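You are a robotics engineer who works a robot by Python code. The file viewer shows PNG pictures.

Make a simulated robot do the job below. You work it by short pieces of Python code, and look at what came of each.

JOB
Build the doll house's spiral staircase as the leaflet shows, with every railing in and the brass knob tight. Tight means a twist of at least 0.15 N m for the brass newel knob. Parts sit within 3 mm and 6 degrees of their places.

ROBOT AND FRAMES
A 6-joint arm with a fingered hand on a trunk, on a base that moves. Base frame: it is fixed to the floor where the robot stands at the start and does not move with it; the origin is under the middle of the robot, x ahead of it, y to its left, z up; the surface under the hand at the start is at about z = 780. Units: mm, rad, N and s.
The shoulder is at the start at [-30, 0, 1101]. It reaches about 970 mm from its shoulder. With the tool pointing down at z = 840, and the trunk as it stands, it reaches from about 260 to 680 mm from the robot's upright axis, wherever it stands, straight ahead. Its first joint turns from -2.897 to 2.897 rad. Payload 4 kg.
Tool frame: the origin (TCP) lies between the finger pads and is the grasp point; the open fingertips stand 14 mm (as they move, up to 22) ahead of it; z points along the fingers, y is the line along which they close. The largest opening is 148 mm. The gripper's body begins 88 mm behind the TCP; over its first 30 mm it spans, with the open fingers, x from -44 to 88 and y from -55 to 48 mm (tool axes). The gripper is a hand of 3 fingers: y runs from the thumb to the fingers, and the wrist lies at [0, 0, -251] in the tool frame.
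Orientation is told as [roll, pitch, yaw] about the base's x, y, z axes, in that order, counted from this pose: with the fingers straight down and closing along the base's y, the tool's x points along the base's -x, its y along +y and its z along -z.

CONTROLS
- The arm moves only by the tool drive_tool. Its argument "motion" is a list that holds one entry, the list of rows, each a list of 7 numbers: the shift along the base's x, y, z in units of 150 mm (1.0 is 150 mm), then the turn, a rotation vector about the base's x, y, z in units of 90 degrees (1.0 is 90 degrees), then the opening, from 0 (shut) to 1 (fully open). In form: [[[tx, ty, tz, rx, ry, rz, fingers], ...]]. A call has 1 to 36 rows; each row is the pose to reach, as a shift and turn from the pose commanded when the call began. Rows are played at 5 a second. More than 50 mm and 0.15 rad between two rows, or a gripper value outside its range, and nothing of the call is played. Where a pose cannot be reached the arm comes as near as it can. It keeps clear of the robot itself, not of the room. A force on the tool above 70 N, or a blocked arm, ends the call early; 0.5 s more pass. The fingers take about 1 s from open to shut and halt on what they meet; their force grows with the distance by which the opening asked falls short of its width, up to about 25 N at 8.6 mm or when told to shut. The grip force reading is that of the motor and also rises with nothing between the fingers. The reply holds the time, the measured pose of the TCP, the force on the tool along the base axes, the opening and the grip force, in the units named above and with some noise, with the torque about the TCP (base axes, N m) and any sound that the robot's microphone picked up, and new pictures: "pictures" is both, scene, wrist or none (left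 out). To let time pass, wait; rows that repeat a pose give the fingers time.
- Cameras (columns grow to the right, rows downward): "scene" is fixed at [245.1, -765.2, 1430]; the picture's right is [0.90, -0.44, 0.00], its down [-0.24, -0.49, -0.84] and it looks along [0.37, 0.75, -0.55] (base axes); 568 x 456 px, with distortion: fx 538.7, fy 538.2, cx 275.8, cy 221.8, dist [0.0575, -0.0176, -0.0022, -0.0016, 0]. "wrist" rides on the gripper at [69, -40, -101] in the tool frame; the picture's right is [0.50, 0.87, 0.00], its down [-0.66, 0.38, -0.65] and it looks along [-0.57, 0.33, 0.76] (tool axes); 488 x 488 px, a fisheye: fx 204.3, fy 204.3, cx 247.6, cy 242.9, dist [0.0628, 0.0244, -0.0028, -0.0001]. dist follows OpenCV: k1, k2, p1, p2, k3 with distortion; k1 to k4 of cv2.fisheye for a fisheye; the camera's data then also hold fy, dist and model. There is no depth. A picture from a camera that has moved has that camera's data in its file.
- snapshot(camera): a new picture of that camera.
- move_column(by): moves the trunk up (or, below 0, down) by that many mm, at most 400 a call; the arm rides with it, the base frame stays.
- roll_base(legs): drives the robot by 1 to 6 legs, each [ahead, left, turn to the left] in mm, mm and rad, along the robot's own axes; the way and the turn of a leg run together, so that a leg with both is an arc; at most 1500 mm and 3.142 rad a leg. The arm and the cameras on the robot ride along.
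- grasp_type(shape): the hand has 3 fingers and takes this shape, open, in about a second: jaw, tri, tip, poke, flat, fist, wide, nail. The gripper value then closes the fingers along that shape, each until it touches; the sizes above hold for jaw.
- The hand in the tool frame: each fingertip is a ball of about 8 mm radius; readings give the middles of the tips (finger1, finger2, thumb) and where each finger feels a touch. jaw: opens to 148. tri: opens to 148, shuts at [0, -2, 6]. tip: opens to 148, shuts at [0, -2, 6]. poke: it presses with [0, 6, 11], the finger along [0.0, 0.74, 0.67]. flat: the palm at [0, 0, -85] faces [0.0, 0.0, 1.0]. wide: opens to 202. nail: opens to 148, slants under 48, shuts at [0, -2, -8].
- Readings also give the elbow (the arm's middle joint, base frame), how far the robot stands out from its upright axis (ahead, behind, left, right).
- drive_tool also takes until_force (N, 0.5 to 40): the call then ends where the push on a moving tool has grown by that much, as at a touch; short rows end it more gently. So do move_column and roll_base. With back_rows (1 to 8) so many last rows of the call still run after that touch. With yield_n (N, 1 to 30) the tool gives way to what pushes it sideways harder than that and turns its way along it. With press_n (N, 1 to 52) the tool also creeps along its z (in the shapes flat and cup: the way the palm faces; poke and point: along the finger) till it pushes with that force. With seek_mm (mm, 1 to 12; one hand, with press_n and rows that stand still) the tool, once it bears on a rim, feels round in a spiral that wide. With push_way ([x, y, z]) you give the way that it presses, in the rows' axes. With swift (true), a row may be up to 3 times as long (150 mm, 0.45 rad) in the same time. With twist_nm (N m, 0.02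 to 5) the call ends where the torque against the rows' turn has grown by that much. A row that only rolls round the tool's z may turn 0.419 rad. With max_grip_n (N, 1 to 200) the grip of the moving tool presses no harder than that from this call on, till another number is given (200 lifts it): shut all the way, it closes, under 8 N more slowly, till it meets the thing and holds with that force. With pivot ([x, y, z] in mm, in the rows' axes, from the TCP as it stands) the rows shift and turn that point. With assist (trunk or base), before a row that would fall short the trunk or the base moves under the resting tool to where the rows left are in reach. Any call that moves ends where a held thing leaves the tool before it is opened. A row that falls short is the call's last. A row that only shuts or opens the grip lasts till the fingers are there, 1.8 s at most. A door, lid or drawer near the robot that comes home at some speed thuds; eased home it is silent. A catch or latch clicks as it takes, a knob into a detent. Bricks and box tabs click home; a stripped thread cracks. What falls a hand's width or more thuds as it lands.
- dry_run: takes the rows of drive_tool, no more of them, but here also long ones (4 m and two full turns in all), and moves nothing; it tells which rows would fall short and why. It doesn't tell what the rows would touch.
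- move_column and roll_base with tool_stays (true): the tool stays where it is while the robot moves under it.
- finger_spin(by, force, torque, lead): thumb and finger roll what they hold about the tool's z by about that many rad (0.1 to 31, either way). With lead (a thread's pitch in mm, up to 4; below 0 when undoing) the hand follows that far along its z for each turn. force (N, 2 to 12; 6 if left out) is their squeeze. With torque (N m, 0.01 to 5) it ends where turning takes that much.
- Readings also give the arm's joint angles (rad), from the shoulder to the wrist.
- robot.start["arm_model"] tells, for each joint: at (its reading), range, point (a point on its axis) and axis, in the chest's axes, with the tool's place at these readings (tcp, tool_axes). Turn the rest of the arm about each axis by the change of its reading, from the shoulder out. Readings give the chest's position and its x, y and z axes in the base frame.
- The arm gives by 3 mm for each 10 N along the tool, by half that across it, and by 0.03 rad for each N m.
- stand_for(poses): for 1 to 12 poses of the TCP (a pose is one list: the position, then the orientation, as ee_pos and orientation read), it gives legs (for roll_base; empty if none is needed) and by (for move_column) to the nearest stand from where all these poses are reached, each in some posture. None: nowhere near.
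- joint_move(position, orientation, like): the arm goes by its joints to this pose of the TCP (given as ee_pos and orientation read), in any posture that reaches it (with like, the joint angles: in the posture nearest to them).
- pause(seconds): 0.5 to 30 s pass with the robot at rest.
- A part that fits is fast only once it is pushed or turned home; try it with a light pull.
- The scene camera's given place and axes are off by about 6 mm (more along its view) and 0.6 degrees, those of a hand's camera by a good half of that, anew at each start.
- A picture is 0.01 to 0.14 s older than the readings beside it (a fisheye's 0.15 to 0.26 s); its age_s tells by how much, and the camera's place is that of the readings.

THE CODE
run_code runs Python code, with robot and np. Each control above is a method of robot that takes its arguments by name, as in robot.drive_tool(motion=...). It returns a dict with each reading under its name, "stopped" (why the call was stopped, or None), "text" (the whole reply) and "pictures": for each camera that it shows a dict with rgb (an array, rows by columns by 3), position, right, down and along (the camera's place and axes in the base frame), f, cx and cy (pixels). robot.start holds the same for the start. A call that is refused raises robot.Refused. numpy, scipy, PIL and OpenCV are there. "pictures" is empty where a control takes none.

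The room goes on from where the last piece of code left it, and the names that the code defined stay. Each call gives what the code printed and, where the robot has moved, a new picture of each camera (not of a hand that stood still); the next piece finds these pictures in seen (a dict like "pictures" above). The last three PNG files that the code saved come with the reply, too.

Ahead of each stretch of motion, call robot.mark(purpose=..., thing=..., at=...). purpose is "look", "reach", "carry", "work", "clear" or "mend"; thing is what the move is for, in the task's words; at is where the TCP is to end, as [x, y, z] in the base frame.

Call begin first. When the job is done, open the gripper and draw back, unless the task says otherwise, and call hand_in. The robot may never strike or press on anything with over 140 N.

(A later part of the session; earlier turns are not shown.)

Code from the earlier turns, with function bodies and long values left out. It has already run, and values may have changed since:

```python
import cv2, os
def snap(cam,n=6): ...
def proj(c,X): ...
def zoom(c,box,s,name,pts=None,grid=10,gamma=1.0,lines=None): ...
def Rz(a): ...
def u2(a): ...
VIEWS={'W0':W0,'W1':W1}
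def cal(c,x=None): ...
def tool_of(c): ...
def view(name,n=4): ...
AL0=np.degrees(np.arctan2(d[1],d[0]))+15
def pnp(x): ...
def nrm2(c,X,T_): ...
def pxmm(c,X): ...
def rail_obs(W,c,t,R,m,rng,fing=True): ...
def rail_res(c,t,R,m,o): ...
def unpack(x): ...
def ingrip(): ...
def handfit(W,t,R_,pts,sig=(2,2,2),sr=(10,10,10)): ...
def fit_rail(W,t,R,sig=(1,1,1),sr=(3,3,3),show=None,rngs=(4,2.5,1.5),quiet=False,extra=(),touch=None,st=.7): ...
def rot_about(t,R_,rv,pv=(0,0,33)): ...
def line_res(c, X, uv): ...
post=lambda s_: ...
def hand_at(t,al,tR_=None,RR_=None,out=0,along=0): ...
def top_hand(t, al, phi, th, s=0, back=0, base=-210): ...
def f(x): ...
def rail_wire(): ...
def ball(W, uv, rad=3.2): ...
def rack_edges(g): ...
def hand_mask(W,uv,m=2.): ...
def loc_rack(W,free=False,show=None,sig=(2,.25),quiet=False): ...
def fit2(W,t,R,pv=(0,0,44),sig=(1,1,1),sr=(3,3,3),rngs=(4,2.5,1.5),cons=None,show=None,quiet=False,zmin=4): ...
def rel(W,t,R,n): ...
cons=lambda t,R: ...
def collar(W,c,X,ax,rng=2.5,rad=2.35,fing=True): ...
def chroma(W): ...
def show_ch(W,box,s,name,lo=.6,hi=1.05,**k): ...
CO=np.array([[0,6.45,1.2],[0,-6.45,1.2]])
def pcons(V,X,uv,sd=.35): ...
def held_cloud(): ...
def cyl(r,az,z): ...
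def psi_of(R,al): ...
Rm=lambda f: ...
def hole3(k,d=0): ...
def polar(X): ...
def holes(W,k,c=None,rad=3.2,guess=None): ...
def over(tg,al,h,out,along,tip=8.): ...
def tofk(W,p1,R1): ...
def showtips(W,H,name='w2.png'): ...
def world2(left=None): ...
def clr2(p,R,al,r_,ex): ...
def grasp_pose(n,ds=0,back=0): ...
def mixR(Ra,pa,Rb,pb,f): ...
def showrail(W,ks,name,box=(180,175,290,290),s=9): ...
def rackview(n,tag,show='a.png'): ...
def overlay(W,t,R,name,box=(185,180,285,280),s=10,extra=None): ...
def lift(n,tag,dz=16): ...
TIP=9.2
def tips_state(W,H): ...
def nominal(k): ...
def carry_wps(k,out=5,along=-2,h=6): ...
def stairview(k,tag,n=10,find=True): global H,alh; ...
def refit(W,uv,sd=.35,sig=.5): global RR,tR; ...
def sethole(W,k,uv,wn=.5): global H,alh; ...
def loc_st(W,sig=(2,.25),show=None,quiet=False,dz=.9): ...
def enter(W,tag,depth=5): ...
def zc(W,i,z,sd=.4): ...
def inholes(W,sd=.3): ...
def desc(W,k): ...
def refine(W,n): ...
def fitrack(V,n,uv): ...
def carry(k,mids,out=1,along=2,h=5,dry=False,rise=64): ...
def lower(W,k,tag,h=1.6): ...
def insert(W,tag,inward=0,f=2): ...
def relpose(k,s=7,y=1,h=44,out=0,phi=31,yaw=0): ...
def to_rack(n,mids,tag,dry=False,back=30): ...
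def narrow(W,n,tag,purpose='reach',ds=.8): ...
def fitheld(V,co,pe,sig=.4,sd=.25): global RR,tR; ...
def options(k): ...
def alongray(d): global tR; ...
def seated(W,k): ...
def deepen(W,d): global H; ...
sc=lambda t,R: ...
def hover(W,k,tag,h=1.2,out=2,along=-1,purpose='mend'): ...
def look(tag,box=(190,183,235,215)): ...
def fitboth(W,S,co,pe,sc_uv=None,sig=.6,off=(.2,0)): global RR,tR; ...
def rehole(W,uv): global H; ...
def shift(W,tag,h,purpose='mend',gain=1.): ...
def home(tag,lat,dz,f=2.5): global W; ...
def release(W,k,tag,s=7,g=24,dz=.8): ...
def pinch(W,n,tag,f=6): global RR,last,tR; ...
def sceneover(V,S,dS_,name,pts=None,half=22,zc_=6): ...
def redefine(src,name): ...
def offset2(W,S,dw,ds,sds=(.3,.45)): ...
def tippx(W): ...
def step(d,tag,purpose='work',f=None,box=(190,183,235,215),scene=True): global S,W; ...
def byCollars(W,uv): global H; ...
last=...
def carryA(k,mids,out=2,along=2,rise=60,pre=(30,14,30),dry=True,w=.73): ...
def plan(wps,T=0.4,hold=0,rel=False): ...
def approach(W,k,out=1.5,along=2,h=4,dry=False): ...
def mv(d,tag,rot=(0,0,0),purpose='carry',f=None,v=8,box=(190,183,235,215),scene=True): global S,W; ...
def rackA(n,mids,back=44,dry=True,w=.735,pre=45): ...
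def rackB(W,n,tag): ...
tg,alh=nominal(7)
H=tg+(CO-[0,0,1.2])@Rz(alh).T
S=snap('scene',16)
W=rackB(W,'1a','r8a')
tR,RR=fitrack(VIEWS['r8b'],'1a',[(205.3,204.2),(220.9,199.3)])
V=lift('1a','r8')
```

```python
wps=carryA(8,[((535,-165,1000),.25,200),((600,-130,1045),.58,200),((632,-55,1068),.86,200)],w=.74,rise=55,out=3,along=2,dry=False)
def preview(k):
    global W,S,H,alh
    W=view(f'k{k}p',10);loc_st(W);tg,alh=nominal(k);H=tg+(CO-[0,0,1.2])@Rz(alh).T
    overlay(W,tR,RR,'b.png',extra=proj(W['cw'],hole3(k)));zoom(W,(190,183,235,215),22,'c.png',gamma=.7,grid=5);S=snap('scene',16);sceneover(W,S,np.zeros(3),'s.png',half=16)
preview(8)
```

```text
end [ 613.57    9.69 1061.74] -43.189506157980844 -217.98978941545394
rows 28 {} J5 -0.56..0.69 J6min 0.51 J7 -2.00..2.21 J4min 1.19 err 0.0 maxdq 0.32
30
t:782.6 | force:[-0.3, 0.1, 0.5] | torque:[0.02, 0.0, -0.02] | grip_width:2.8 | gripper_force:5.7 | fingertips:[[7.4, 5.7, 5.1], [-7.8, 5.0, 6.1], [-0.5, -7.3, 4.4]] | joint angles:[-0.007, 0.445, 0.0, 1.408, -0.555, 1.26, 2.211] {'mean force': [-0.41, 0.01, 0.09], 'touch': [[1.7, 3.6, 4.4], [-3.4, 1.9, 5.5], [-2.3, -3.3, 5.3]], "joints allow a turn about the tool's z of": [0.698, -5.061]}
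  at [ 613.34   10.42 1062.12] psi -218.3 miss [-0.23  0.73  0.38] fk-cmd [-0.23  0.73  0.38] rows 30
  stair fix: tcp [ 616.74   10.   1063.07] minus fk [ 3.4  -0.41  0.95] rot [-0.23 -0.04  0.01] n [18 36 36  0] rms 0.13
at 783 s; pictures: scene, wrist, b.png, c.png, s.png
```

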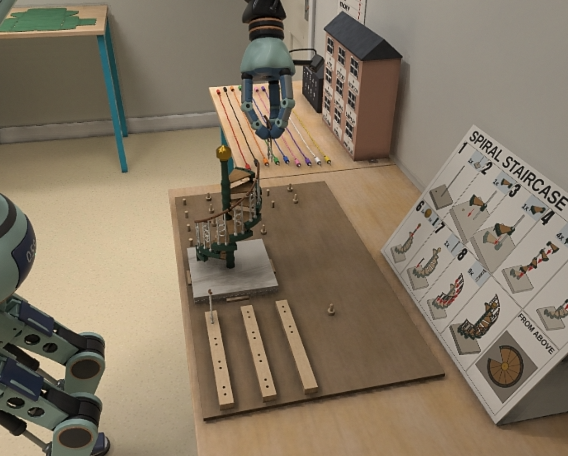

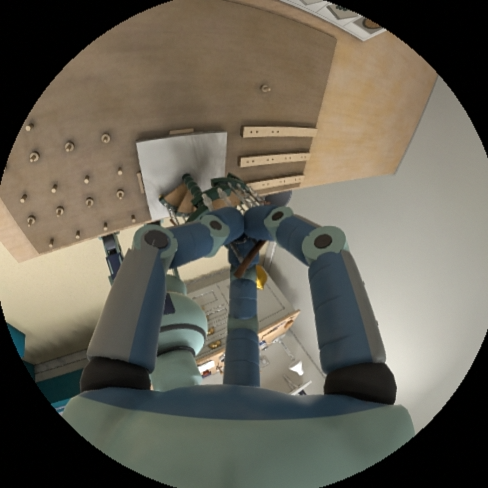

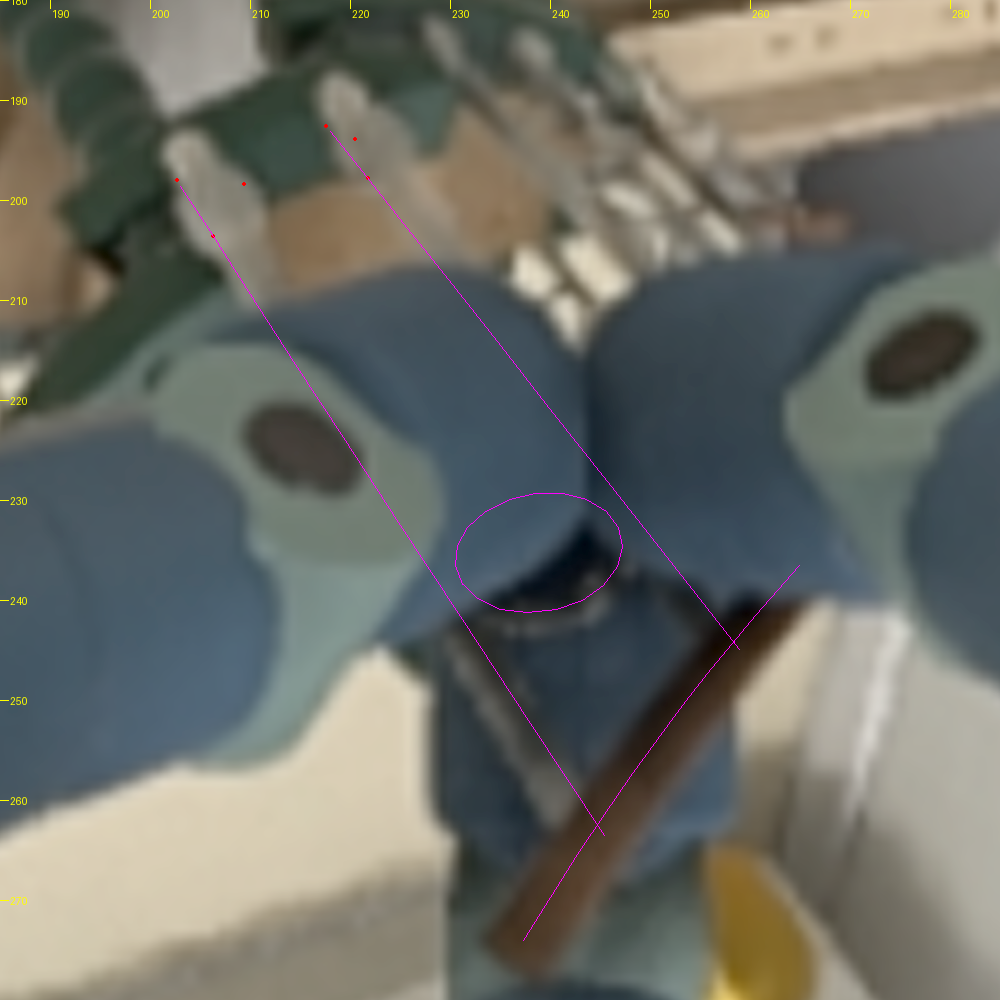

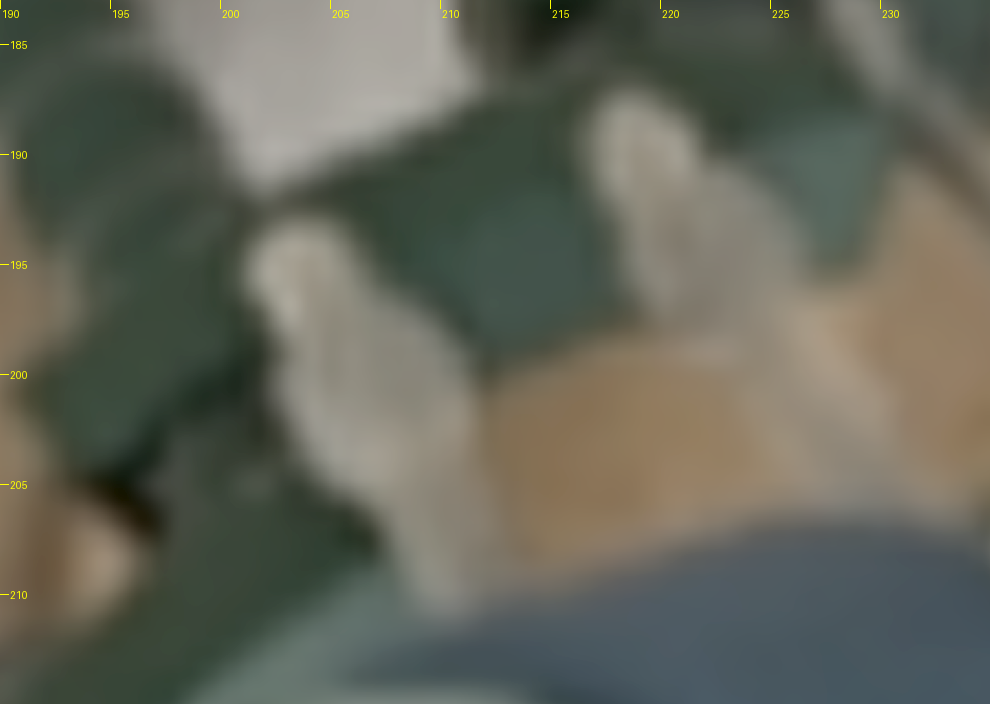

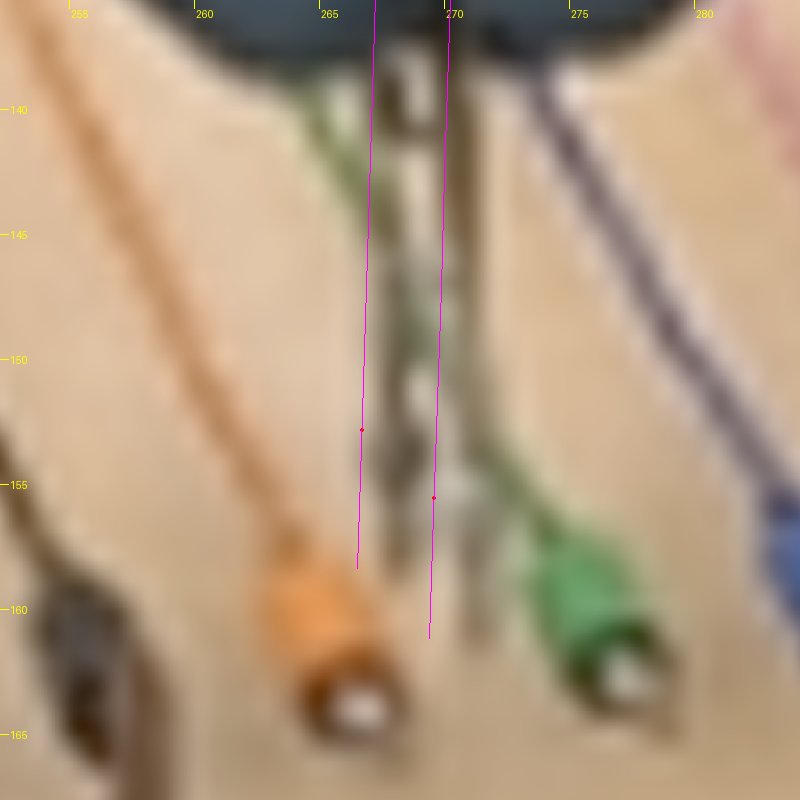

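```python
t00=tR.copy()
fitboth(W,S,[(207.0,201.0),(222.6,194.8)],[(203.7,195.0),(219.0,189.5)],sig=1.,sc_uv=[(267.9,158.9),(271.0,161.6)],off=(.2,0));print(tR-t00);ingrip();options(8)
overlay(W,tR,RR,'b.png');sceneover(W,S,np.zeros(3),'s.png',half=16)
```

```text
fit d [-0.37  0.09 -0.16 -1.8  -3.14  1.87] sd [0.55 0.15 0.45 0.15 0.4  0.89] foot sd [0.34 0.16 0.43] n 12 [False  True] 1 cost 3.9 w 1.76
  tips-holes (out,along,up) [[31.63, 13.5, 34.98], [32.04, 13.54, 35.82]] lean out 0.0 along 3.7
[ 2.29 -0.33  0.4 ]
  tips [[6.9, -11.8, 47.1], [-5.1, -2.8, 44.1], [8.1, 2.2, 41.2]] touch [[3.6, -6.7, 46.2], [0.3, -3.0, 43.8], [4.2, 0.1, 41.9]]
  foot [ 607.96    8.66 1013.85] yaw 359.7 lean out 0.3 along 3.7
-1 0 {'R7': (-1.7, 1)} -577.9 [ 8.9  24.61] [-0.51  1.11  2.21]
1 0 {'R7': (0.3, 1)} -577.4 [10.71 24.61] [-0.51  1.15  2.19]
1 2 {'R7': (1.0, 1)} -577.6 [10.69 26.58] [-0.55  1.15  2.24]
3 2 {'R7': (2.8, 1)} -577.1 [12.47 26.58] [-0.54  1.2   2.22]
at 783 s; pictures: b.png, s.png
```

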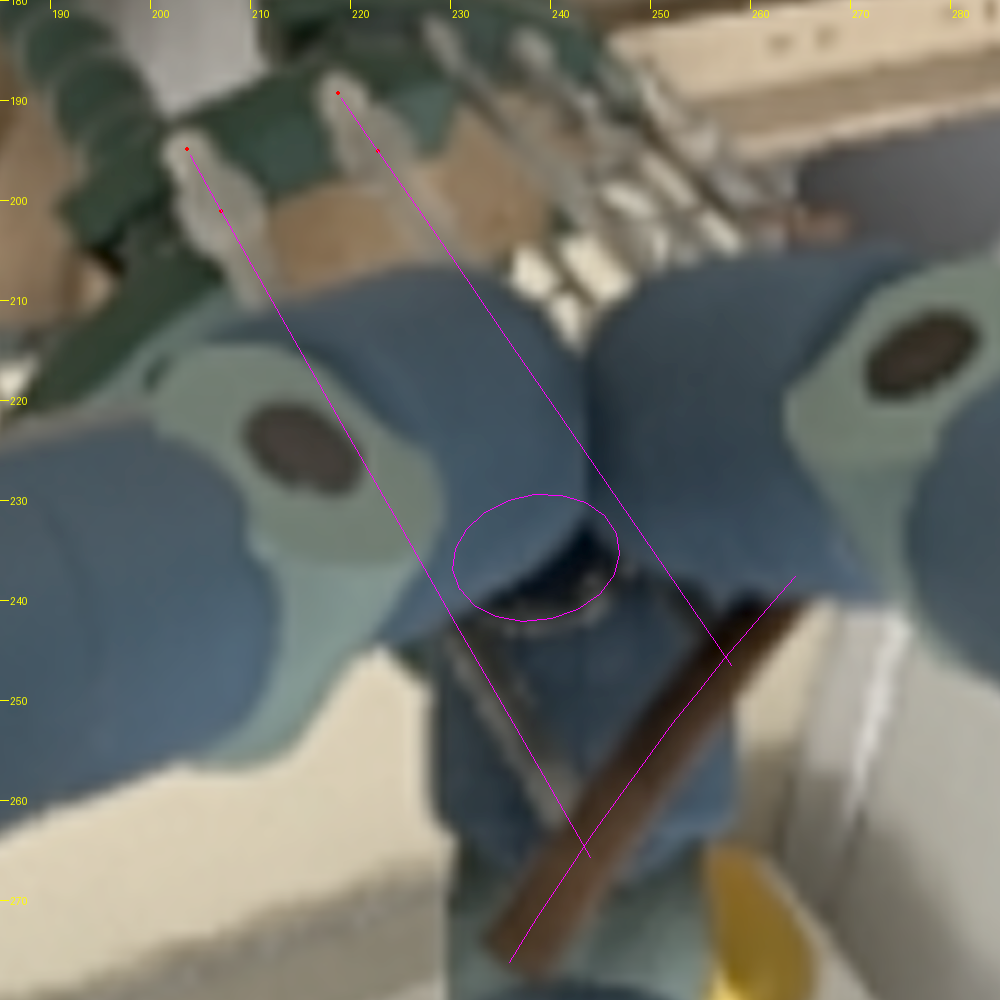

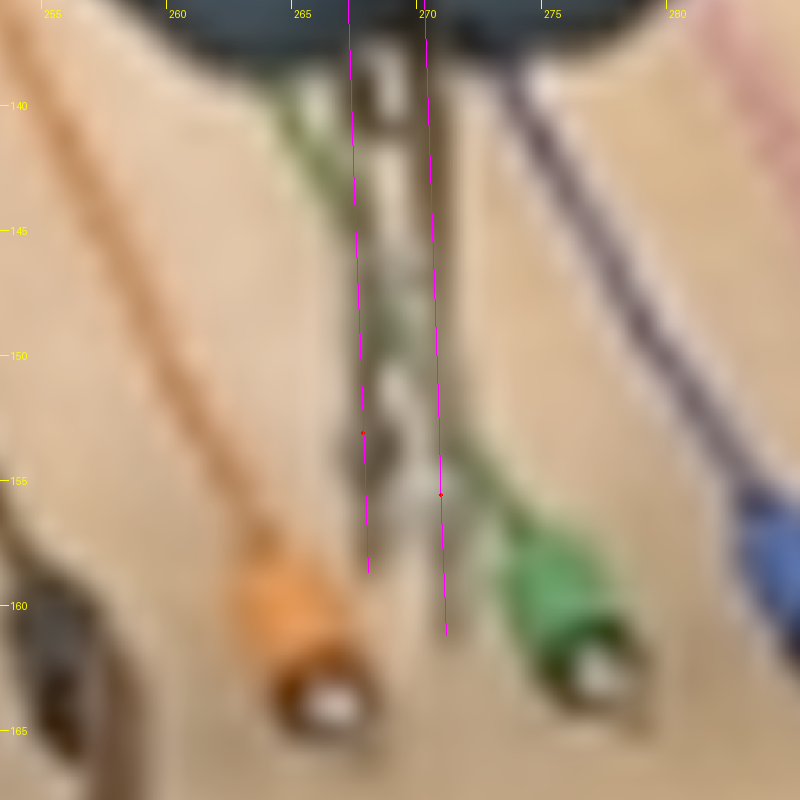

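```python
_nom0=nominal
def nominal(k):
    if k<8: return _nom0(k)
    return hole3(k,0).mean(0)+.1*u2(AL0+30*k-2.5),AL0+30*k-2.5+.5
W2=approach(W,8,out=2.8,along=2.3,h=4)
def closeup(box=(190,180,235,212)):
    global S
    S=snap('scene',16);sceneover(W,S,np.zeros(3),'s.png',H,half=12);zoom(W,box,22,'c.png',gamma=.6,grid=5)
    T_=W['pw']+(tR+np.array([[0,6.45,-TIP],[0,-6.45,-TIP]])@RR.T)@W['Rw'].T
    print('scene tips',proj(cal(S),T_).round(2).tolist(),'holes',proj(cal(S),H).round(2).tolist(),'wrist holes',proj(W['cw'],H).round(2).tolist())
if W2: W=W2;closeup()
```

```text
rows 6 {'s9': (3.3, 5.0, 182), 'R7': (7.6, 5.0, 1), 's8': (0.4, 5.0, 177)} J5 -0.55..-0.54 J6min 1.20 J7 2.18..2.20 J4min 1.42 err 0.0 maxdq 0.03
t:784.3 | force:[0.2, -0.1, 0.3] | torque:[0.0, 0.0, 0.02] | grip_width:2.5 | gripper_force:5.6 | fingertips:[[7.4, 5.7, 5.1], [-7.8, 5.0, 6.1], [-0.5, -7.3, 4.4]] | joint angles:[0.04, 0.436, 0.0, 1.517, -0.55, 1.187, 2.199] {'mean force': [-0.13, 0.07, 0.33], 'touch': [[2.0, 3.7, 5.0], [-2.9, 2.2, 5.0], [-1.8, -3.2, 5.7]], "joints allow a turn about the tool's z of": [0.698, -5.061]}
  at [ 583.27   -3.95 1030.83] psi -217.8 miss [-0.01 -1.44  0.28] fk-cmd [-0.19 -0.85  0.58] rows 8
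  stair fix: tcp [ 586.34   -3.4  1031.2 ] minus fk [3.06 0.54 0.37] rot [-0.47  0.06 -0.11] n [17 36 36  5] rms 0.16
  holes 8 [[55.3, -354.84], [55.39, -8.29]] sep 12.96 al 360.2
  tips-holes (out,along,up) [[1.66, -1.36, 3.45], [1.52, -1.29, 3.96]] lean out 2.1 along 2.3
scene tips [[254.56, 180.98], [257.51, 183.94]] holes [[253.43, 182.55], [256.46, 185.78]] wrist holes [[200.82, 194.17], [215.36, 188.19]]
at 784 s; pictures: scene, wrist, b.png, s.png, c.png
```

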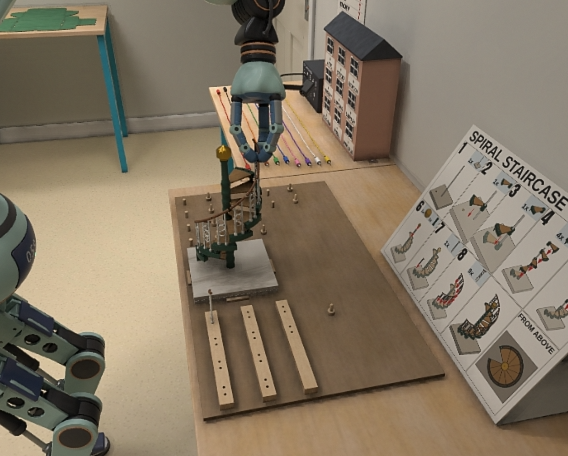

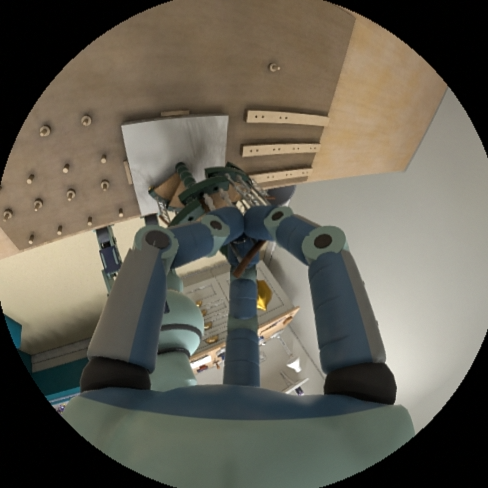

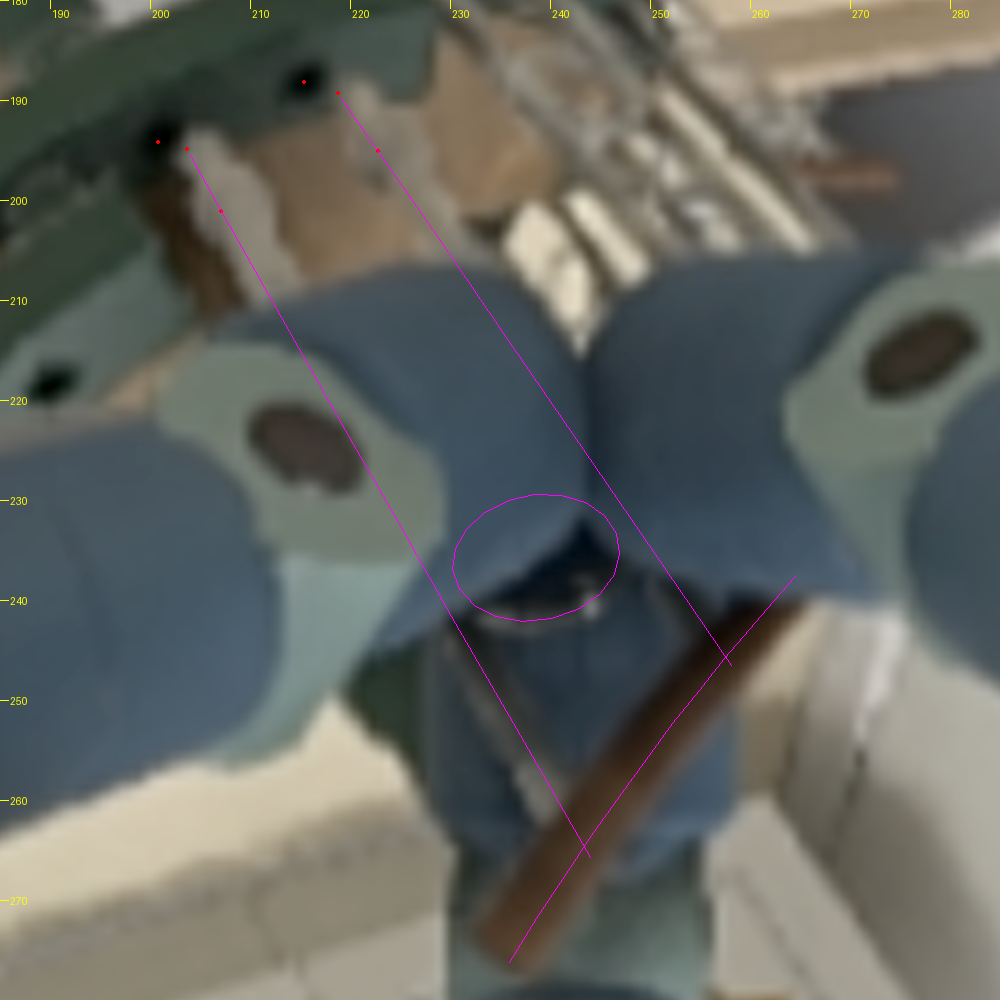

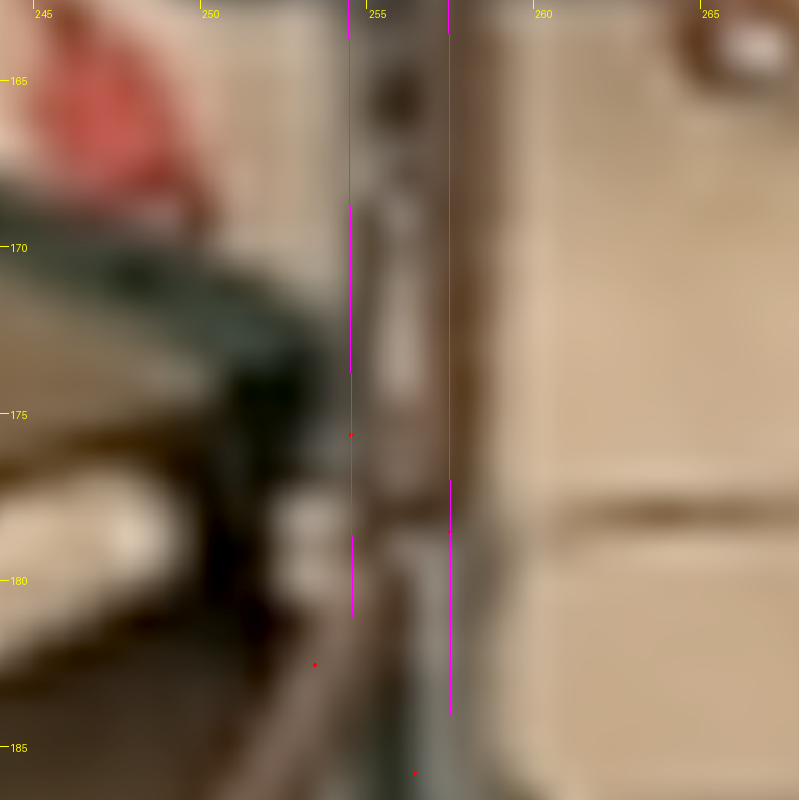

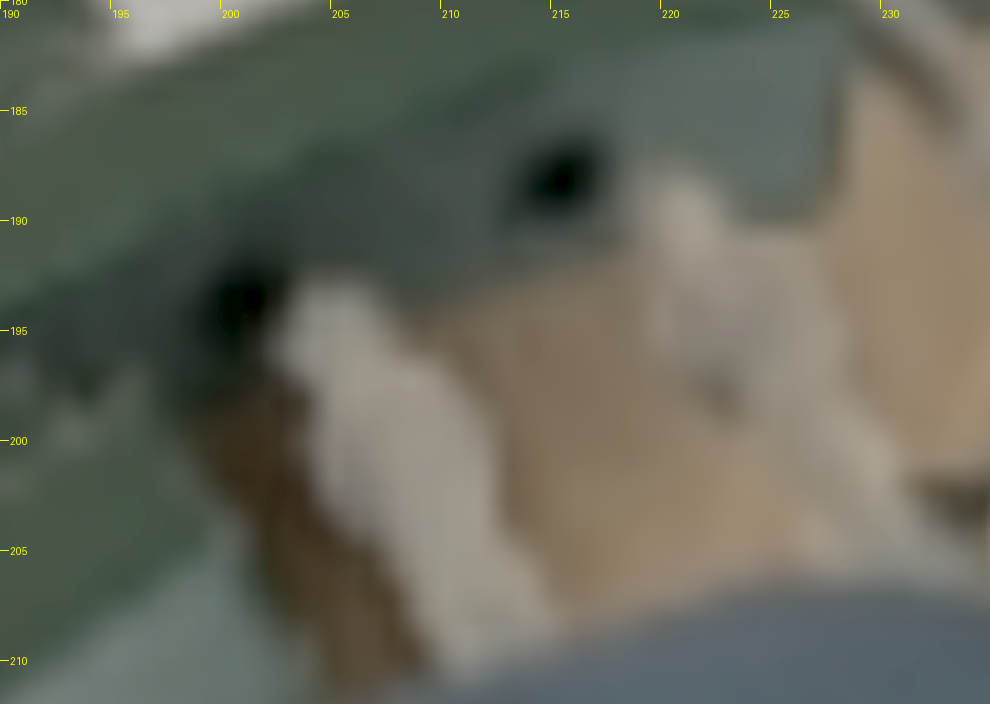

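```python
t00=tR.copy();rehole(W,[(201.1,193.9),(215.4,188.2)])
fitboth(W,S,[(208.2,200.6),(223.9,194.8)],[(205.2,195.0),(220.5,189.6)],sig=.35);print(tR-t00,tippx(W));ingrip()
print((W['cw']['position']-H.mean(0))@Rz(alh));overlay(W,tR,RR,'b.png')
for tg_ in ['k6a','k6b','k6c','k7a','k7b','k7c','k8p','k8a']:
    v=VIEWS[tg_];print(tg_,v['pw']-tool_of(v)[0],v['cw']['position']-cal(v)['position'])
```

```text
fit d [ 0.09 -0.03 -0.08 -1.28  0.69 -0.04] sd [0.29 0.09 0.22 0.14 0.26 0.88] foot sd [0.23 0.14 0.22] n 13 [False  True] 1 cost 6.9 w 1.69
  tips-holes (out,along,up) [[1.04, -2.4, 3.31], [0.91, -2.31, 4.11]] lean out 2.8 along 3.5
[0.23 0.9  0.54] [4.02 0.28]
  tips [[6.8, -11.8, 47.0], [-5.2, -2.8, 44.1], [8.0, 2.3, 41.4]] touch [[3.6, -7.2, 45.7], [0.5, -3.3, 44.5], [4.4, -0.4, 41.7]]
  foot [575.61  -5.37 982.76] yaw 359.4 lean out 3.2 along 3.5
[100.39  26.77 134.7 ]
k6a [ 3.18 -1.17  0.7 ] [ 3.07 -0.83  1.07]
k6b [ 3.45 -1.7   0.75] [ 3.32 -1.4   1.11]
k6c [ 3.18 -1.46  0.96] [ 3.12 -1.24  1.19]
k7a [ 3.2  -0.87  0.94] [ 3.04 -0.55  1.19]
k7b [ 3.54 -1.25  1.09] [ 3.39 -1.01  1.31]
k7c [ 3.23 -1.03  1.13] [ 3.1  -0.85  1.31]
k8p [ 3.4  -0.41  0.95] [ 3.09 -0.14  1.21]
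k8a [3.06 0.54 0.37] [2.42 0.86 1.06]
at 784 s; pictures: b.png
```

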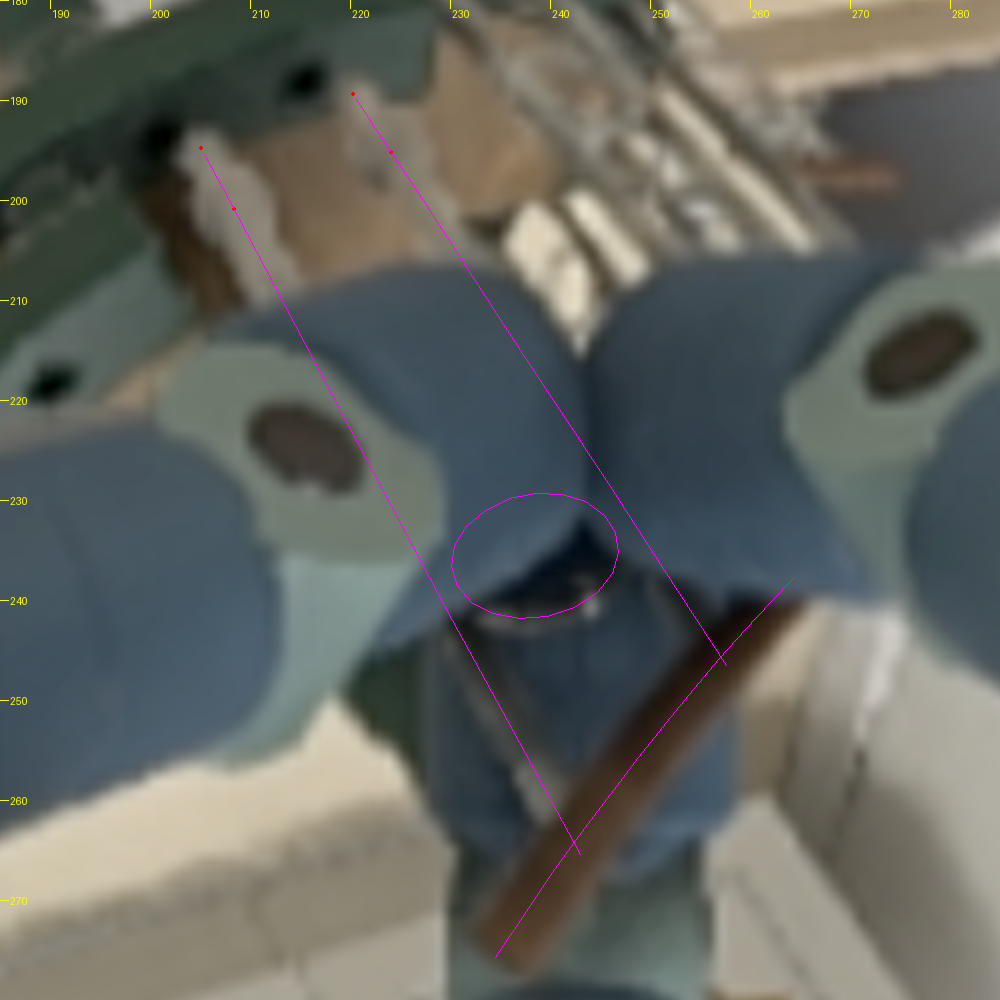

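```python
mv([-.05,3.0,-2.6],'k8b',rot=(1.8,-.2,.3),v=12,box=(196,182,241,214),scene=False);zoom(W,(196,182,232,206),27,'a.png',gamma=.55,grid=2);print(proj(W['cw'],H))
```

```text
at [ 582.18   -2.93 1027.92] psi -217.7 miss [-0.83 -0.22 -0.37] fk-cmd [-0.98 -0.91  0.1 ] rows 5
  stair fix: tcp [ 585.99   -2.5  1028.7 ] minus fk [3.81 0.43 0.78] rot [-0.43 -0.12 -0.12] n [16 36 36  5] rms 0.19
  tips-holes (out,along,up) [[0.8, 0.14, 0.93], [0.67, 0.21, 1.37]] lean out 2.7 along 1.9
[[2.6, 5.0, 5.2], [-3.1, 2.1, 4.8], [-2.2, -3.0, 6.4]] 2.5 [0.8, 0.9, 0.5] [0.09 0.1 ]
[[204.78 194.11]
 [219.57 188.35]]
at 785 s; pictures: scene, wrist, c.png, a.png
```

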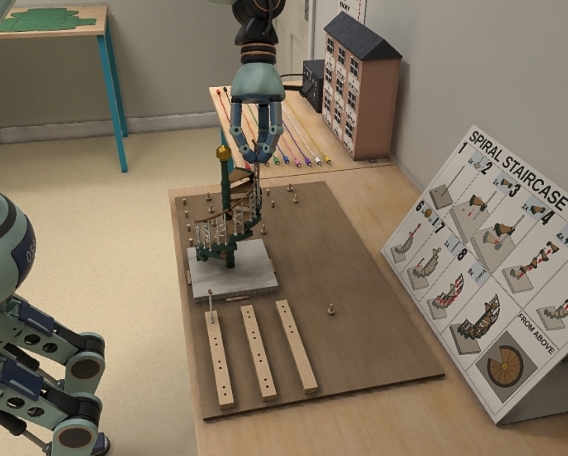

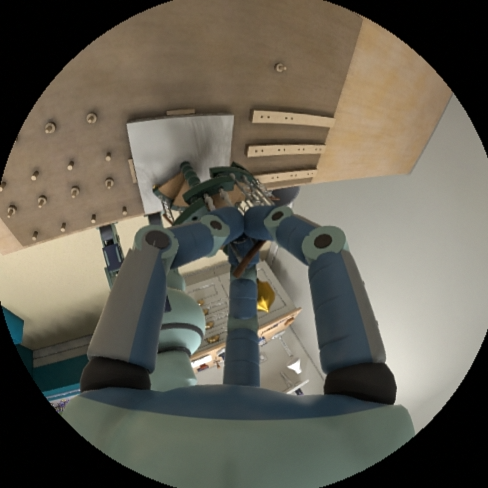

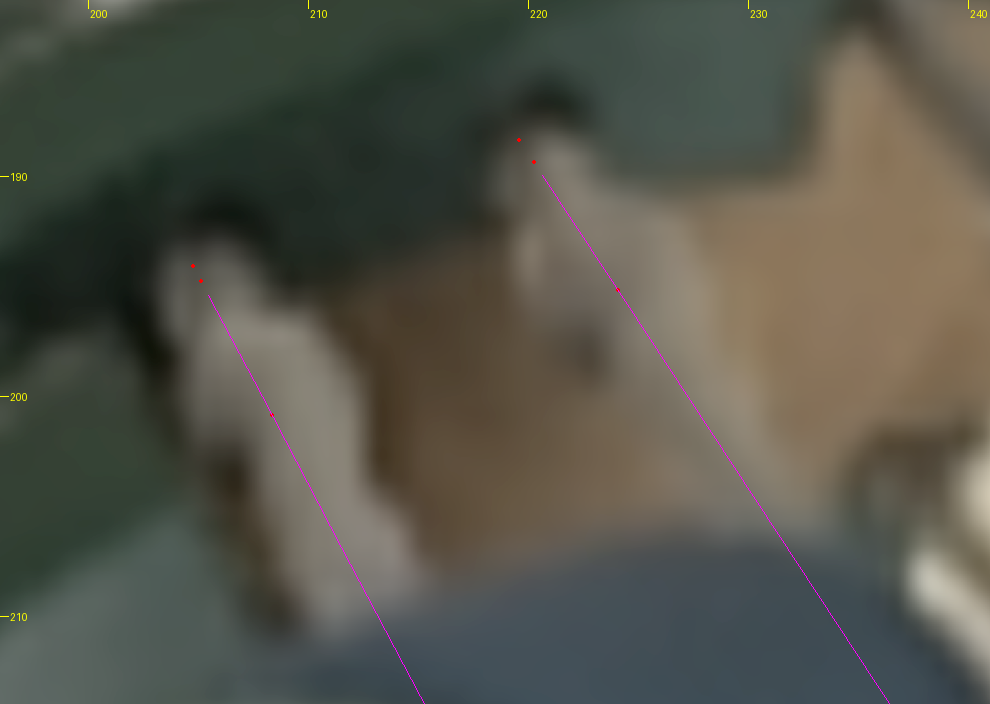

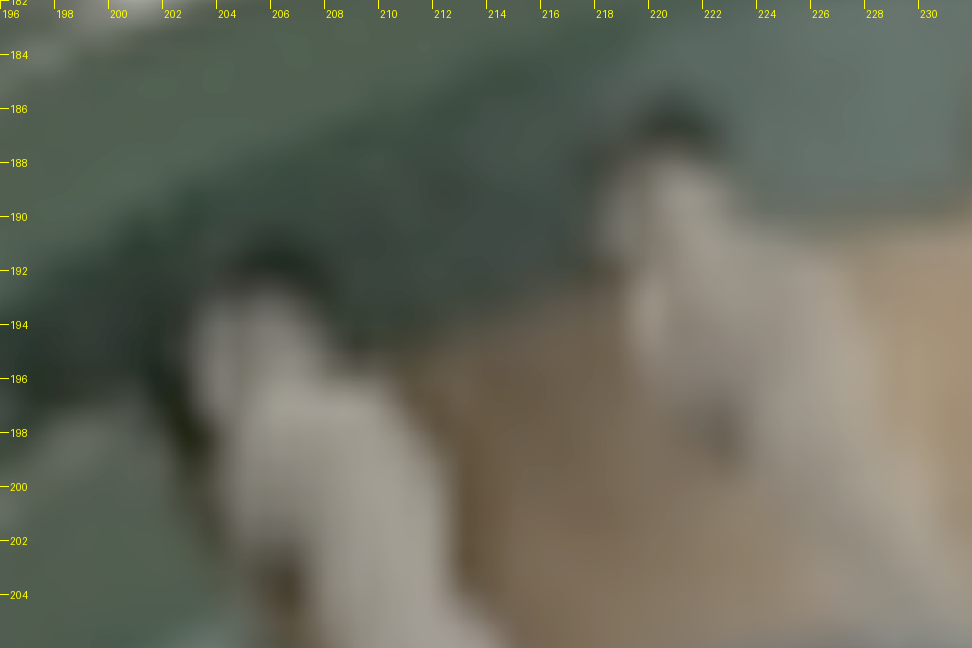

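```python
rehole(W,[(205.6,193.6),(220.4,188.1)]);refit(W,[(205.4,195.0),(220.6,189.7)],sig=.2);e=tips_state(W,H);print(tippx(W))
S=snap('scene',16);sceneover(W,S,np.zeros(3),'s.png',H,half=12)
```

```text
fit d [-0.05 -0.04  0.08 -0.12  0.26 -0.14] sd [0.17 0.09 0.13 0.17 0.25 0.88] foot sd [0.21 0.17 0.14] n 13 [False  True] 1 cost 8.0 w 1.68
  tips-holes (out,along,up) [[0.47, 0.73, 1.01], [0.32, 0.8, 1.48]] lean out 3.0 along 2.0
[-0.46  0.75]
at 785 s; pictures: s.png
```

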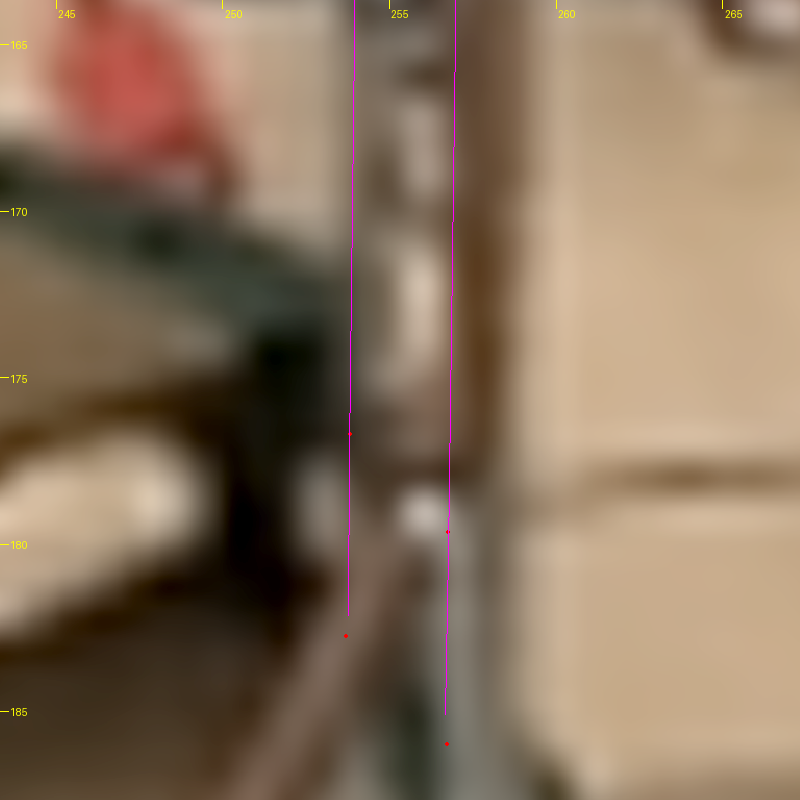

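```python
mv([-.5,-.65,-2.0],'k8c',purpose='work',f=2.2,box=(196,182,241,214),scene=False);zoom(W,(196,182,232,206),27,'a.png',gamma=.55,grid=2);print(proj(W['cw'],H))
```

```text
at [ 582.64   -3.1  1025.26] psi -217.6 miss [ 0.96  0.48 -0.66] fk-cmd [-0.03 -0.43 -0.56] rows 5
  stair fix: tcp [ 585.92   -2.14 1025.97] minus fk [3.28 0.95 0.71] rot [-0.35  0.02 -0.13] n [17 36 36  5] rms 0.17
  tips-holes (out,along,up) [[0.44, 1.15, -1.71], [0.28, 1.22, -1.26]] lean out 2.9 along 2.0
[[2.1, 3.7, 5.1], [-3.5, 1.8, 5.5], [-1.3, -3.1, 5.5]] 2.5 [-0.2, -0.2, -0.1] [-2.06 -0.78]
[[207.14 195.29]
 [222.07 189.48]]
at 787 s; pictures: scene, wrist, c.png, a.png
```

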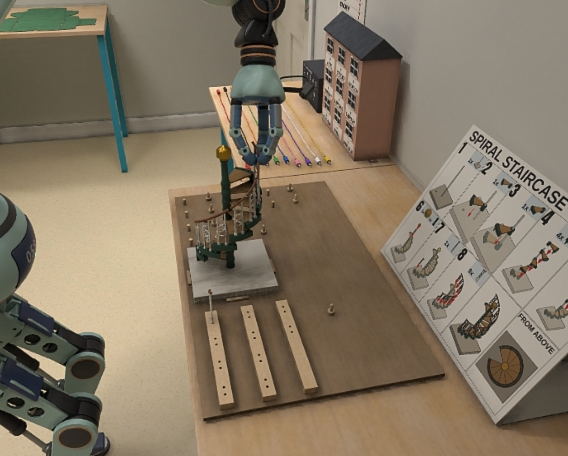

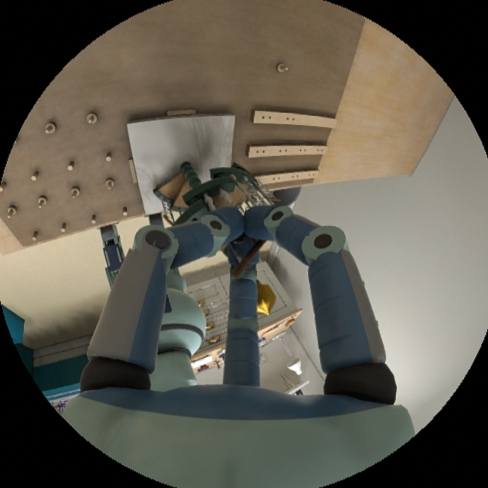

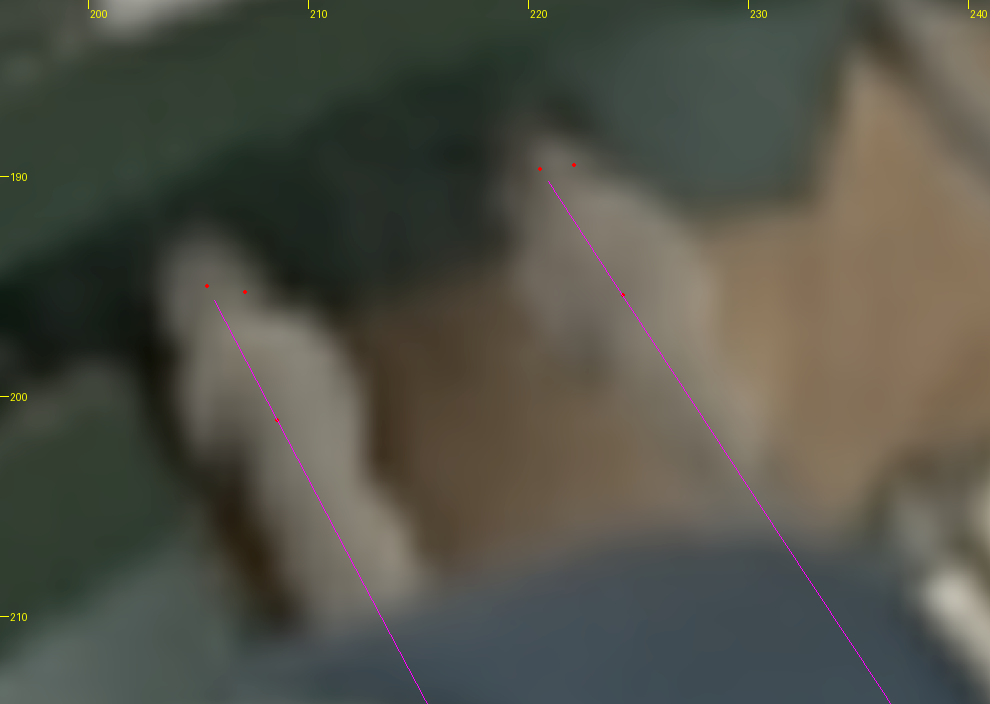

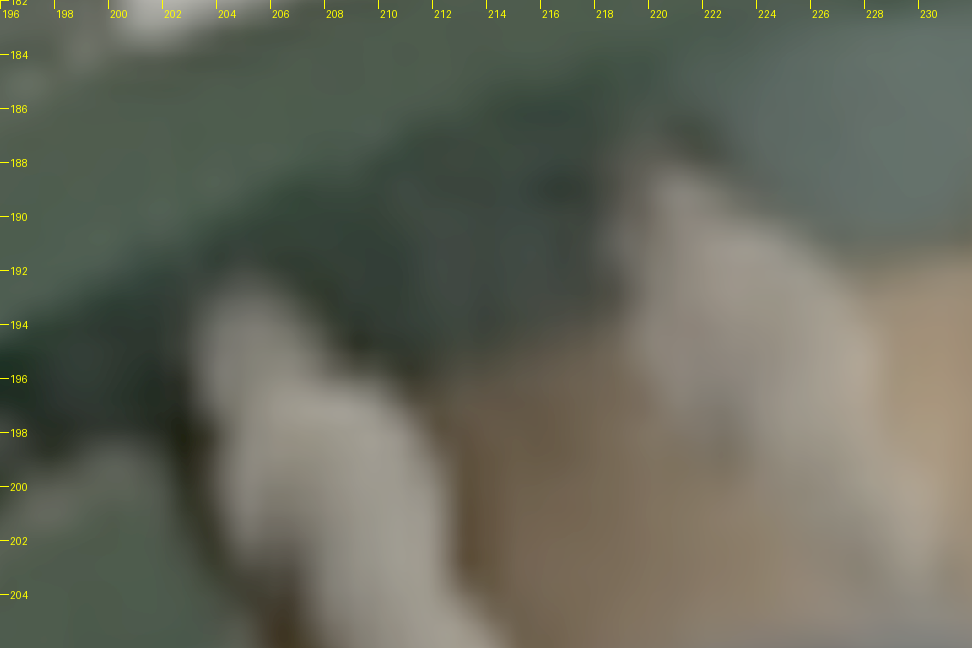

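```python
def bgshift(A,B,box):
    x0,y0,x1,y1=box;a=A['f32'].mean(2);b=B['f32'].mean(2);u,v=np.meshgrid(np.arange(x0,x1,.5),np.arange(y0,y1,.5));pa=cv2.remap(a,u.astype(np.float32),v.astype(np.float32),cv2.INTER_CUBIC)
    def f(x): return (x[2]*cv2.remap(b,(u+x[0]).astype(np.float32),(v+x[1]).astype(np.float32),cv2.INTER_CUBIC)+x[3]-pa).ravel()
    from scipy.optimize import minimize
    best=min(((np.sum(f([dx,dy,1,0])**2),dx,dy) for dx in np.arange(-4,4.1,.125) for dy in np.arange(-4,4.1,.125)));return best[1:]
print(bgshift(VIEWS['k8b'],VIEWS['k8c'],(227,183,235,193)),bgshift(VIEWS['k8b'],VIEWS['k8c'],(188,213,198,224)))
mv([-.45,-.35,-2.0],'k8d',purpose='work',f=2.2,box=(196,182,241,214),scene=False);zoom(W,(196,182,232,206),27,'a.png',gamma=.55,grid=2);print(proj(W['cw'],H))
```

```text
(np.float64(0.625), np.float64(1.25)) (np.float64(0.125), np.float64(1.0))
  at [ 581.84   -2.63 1023.62] psi -217.7 miss [-0.36  0.82  0.36] fk-cmd [-0.39  0.4  -0.2 ] rows 5
  stair fix: tcp [ 585.43   -1.91 1024.39] minus fk [3.6  0.72 0.77] rot [-0.38 -0.05 -0.13] n [17 36 36  5] rms 0.17
  tips-holes (out,along,up) [[-0.05, 1.38, -3.29], [-0.21, 1.45, -2.84]] lean out 2.9 along 2.0
[[2.1, 3.7, 5.2], [-3.0, 2.7, 4.5], [-2.6, -3.7, 4.2]] 3.8 [-0.1, 0.6, 0.1] [-2.88 -1.24]
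[[207.9  195.77]
 [222.95 189.91]]
at 788 s; pictures: scene, wrist, c.png, a.png
```

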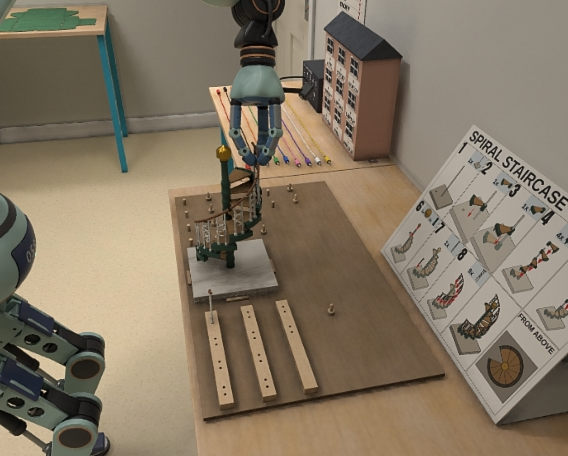

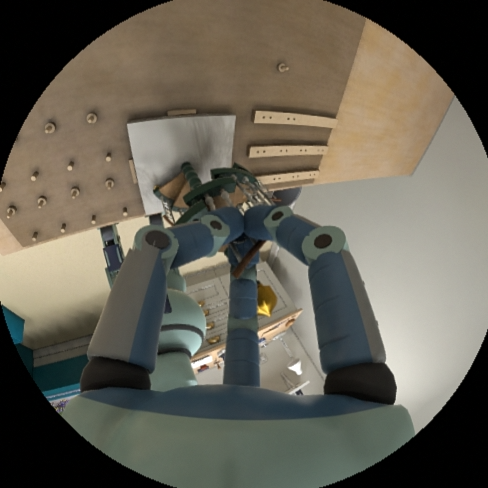

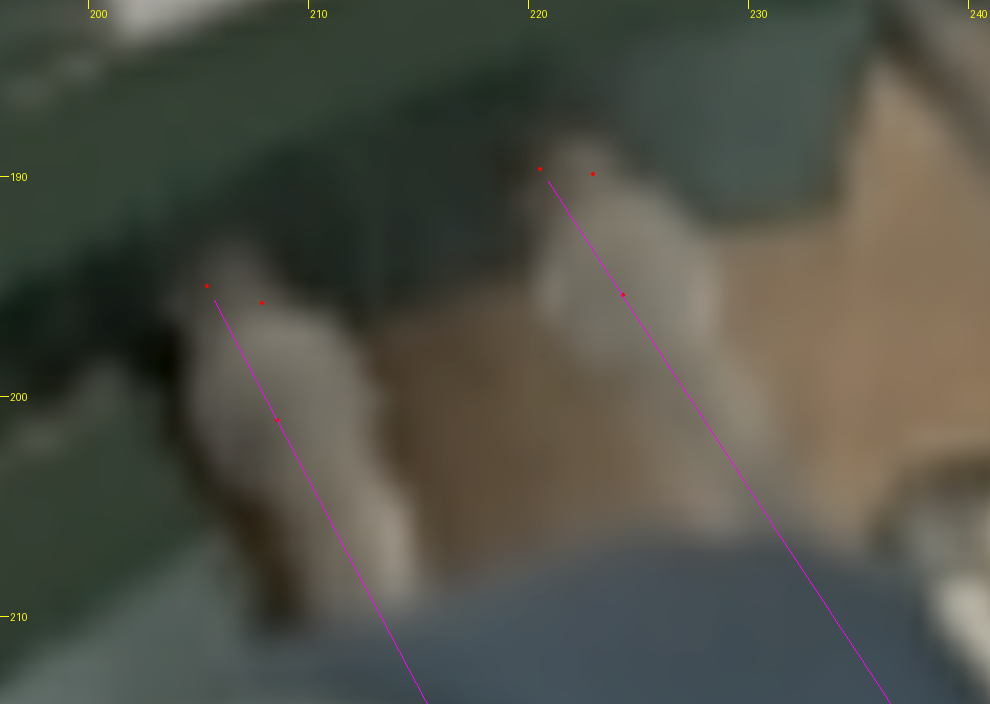

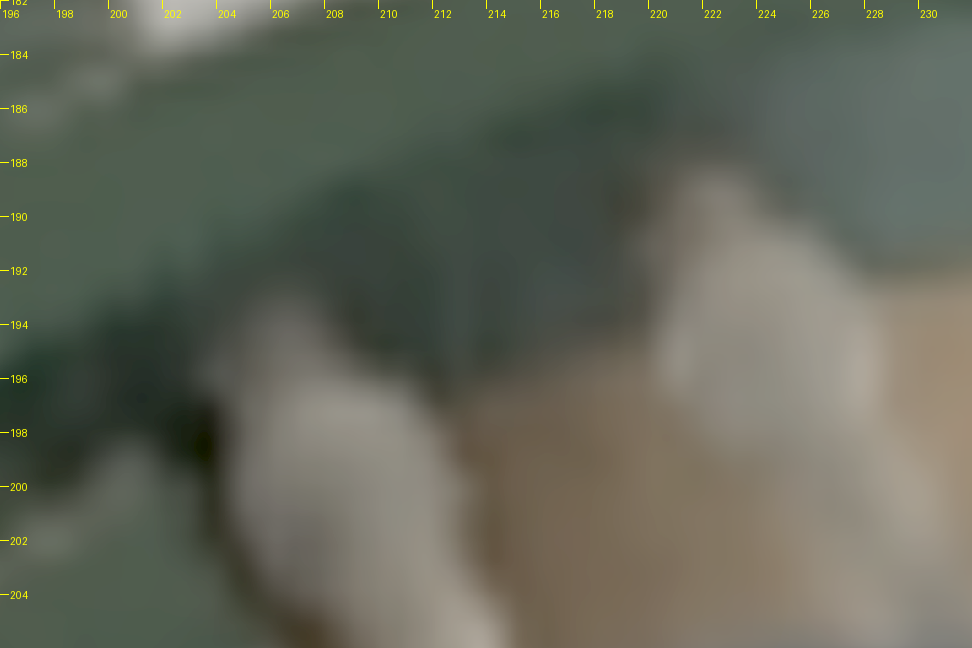

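```python
home('k8e',(-.2,-.9),6.4,f=2.2);S=snap('scene',16);sceneover(W,S,np.zeros(3),'s.png',H,half=14)
```

```text
t:790.4 | stopped:stopped in row 8: the force on the tool changed by as much as was asked; the commanded pose now lies on the row's line, as far along as the tool got | force:[0.2, 0.1, 1.4] | torque:[-0.02, 0.01, -0.04] | grip_width:4.5 | gripper_force:5.8 | fingertips:[[7.2, 4.0, 4.8], [-6.8, 4.6, 5.7], [0.1, -8.1, 4.5]] | joint angles:[0.054, 0.445, 0.0, 1.532, -0.524, 1.154, 2.183] {'touch': [[2.2, 4.2, 4.2], [-2.7, 2.2, 4.6], [-2.6, -4.6, 4.8]], "joints allow a turn about the tool's z of": [0.698, -5.061], 'stopped in row 8': "the force on the tool changed by as much as was asked; the commanded pose now lies on the row's line, as far along as the tool got"}
  at [ 581.59   -4.36 1017.62] psi -217.6 miss [-0.05 -0.83  1.89] fk-cmd [0. 0. 0.] rows 8
  stair fix: tcp [ 584.63   -3.86 1018.16] minus fk [3.04 0.5  0.55] rot [-0.4   0.01 -0.15] n [18 36 36  6] rms 0.16
  tips-holes (out,along,up) [[-0.74, -0.59, -9.54], [-0.9, -0.52, -9.08]] lean out 2.8 along 2.0
at 790 s; pictures: scene, wrist, b.png, c.png, s.png
```

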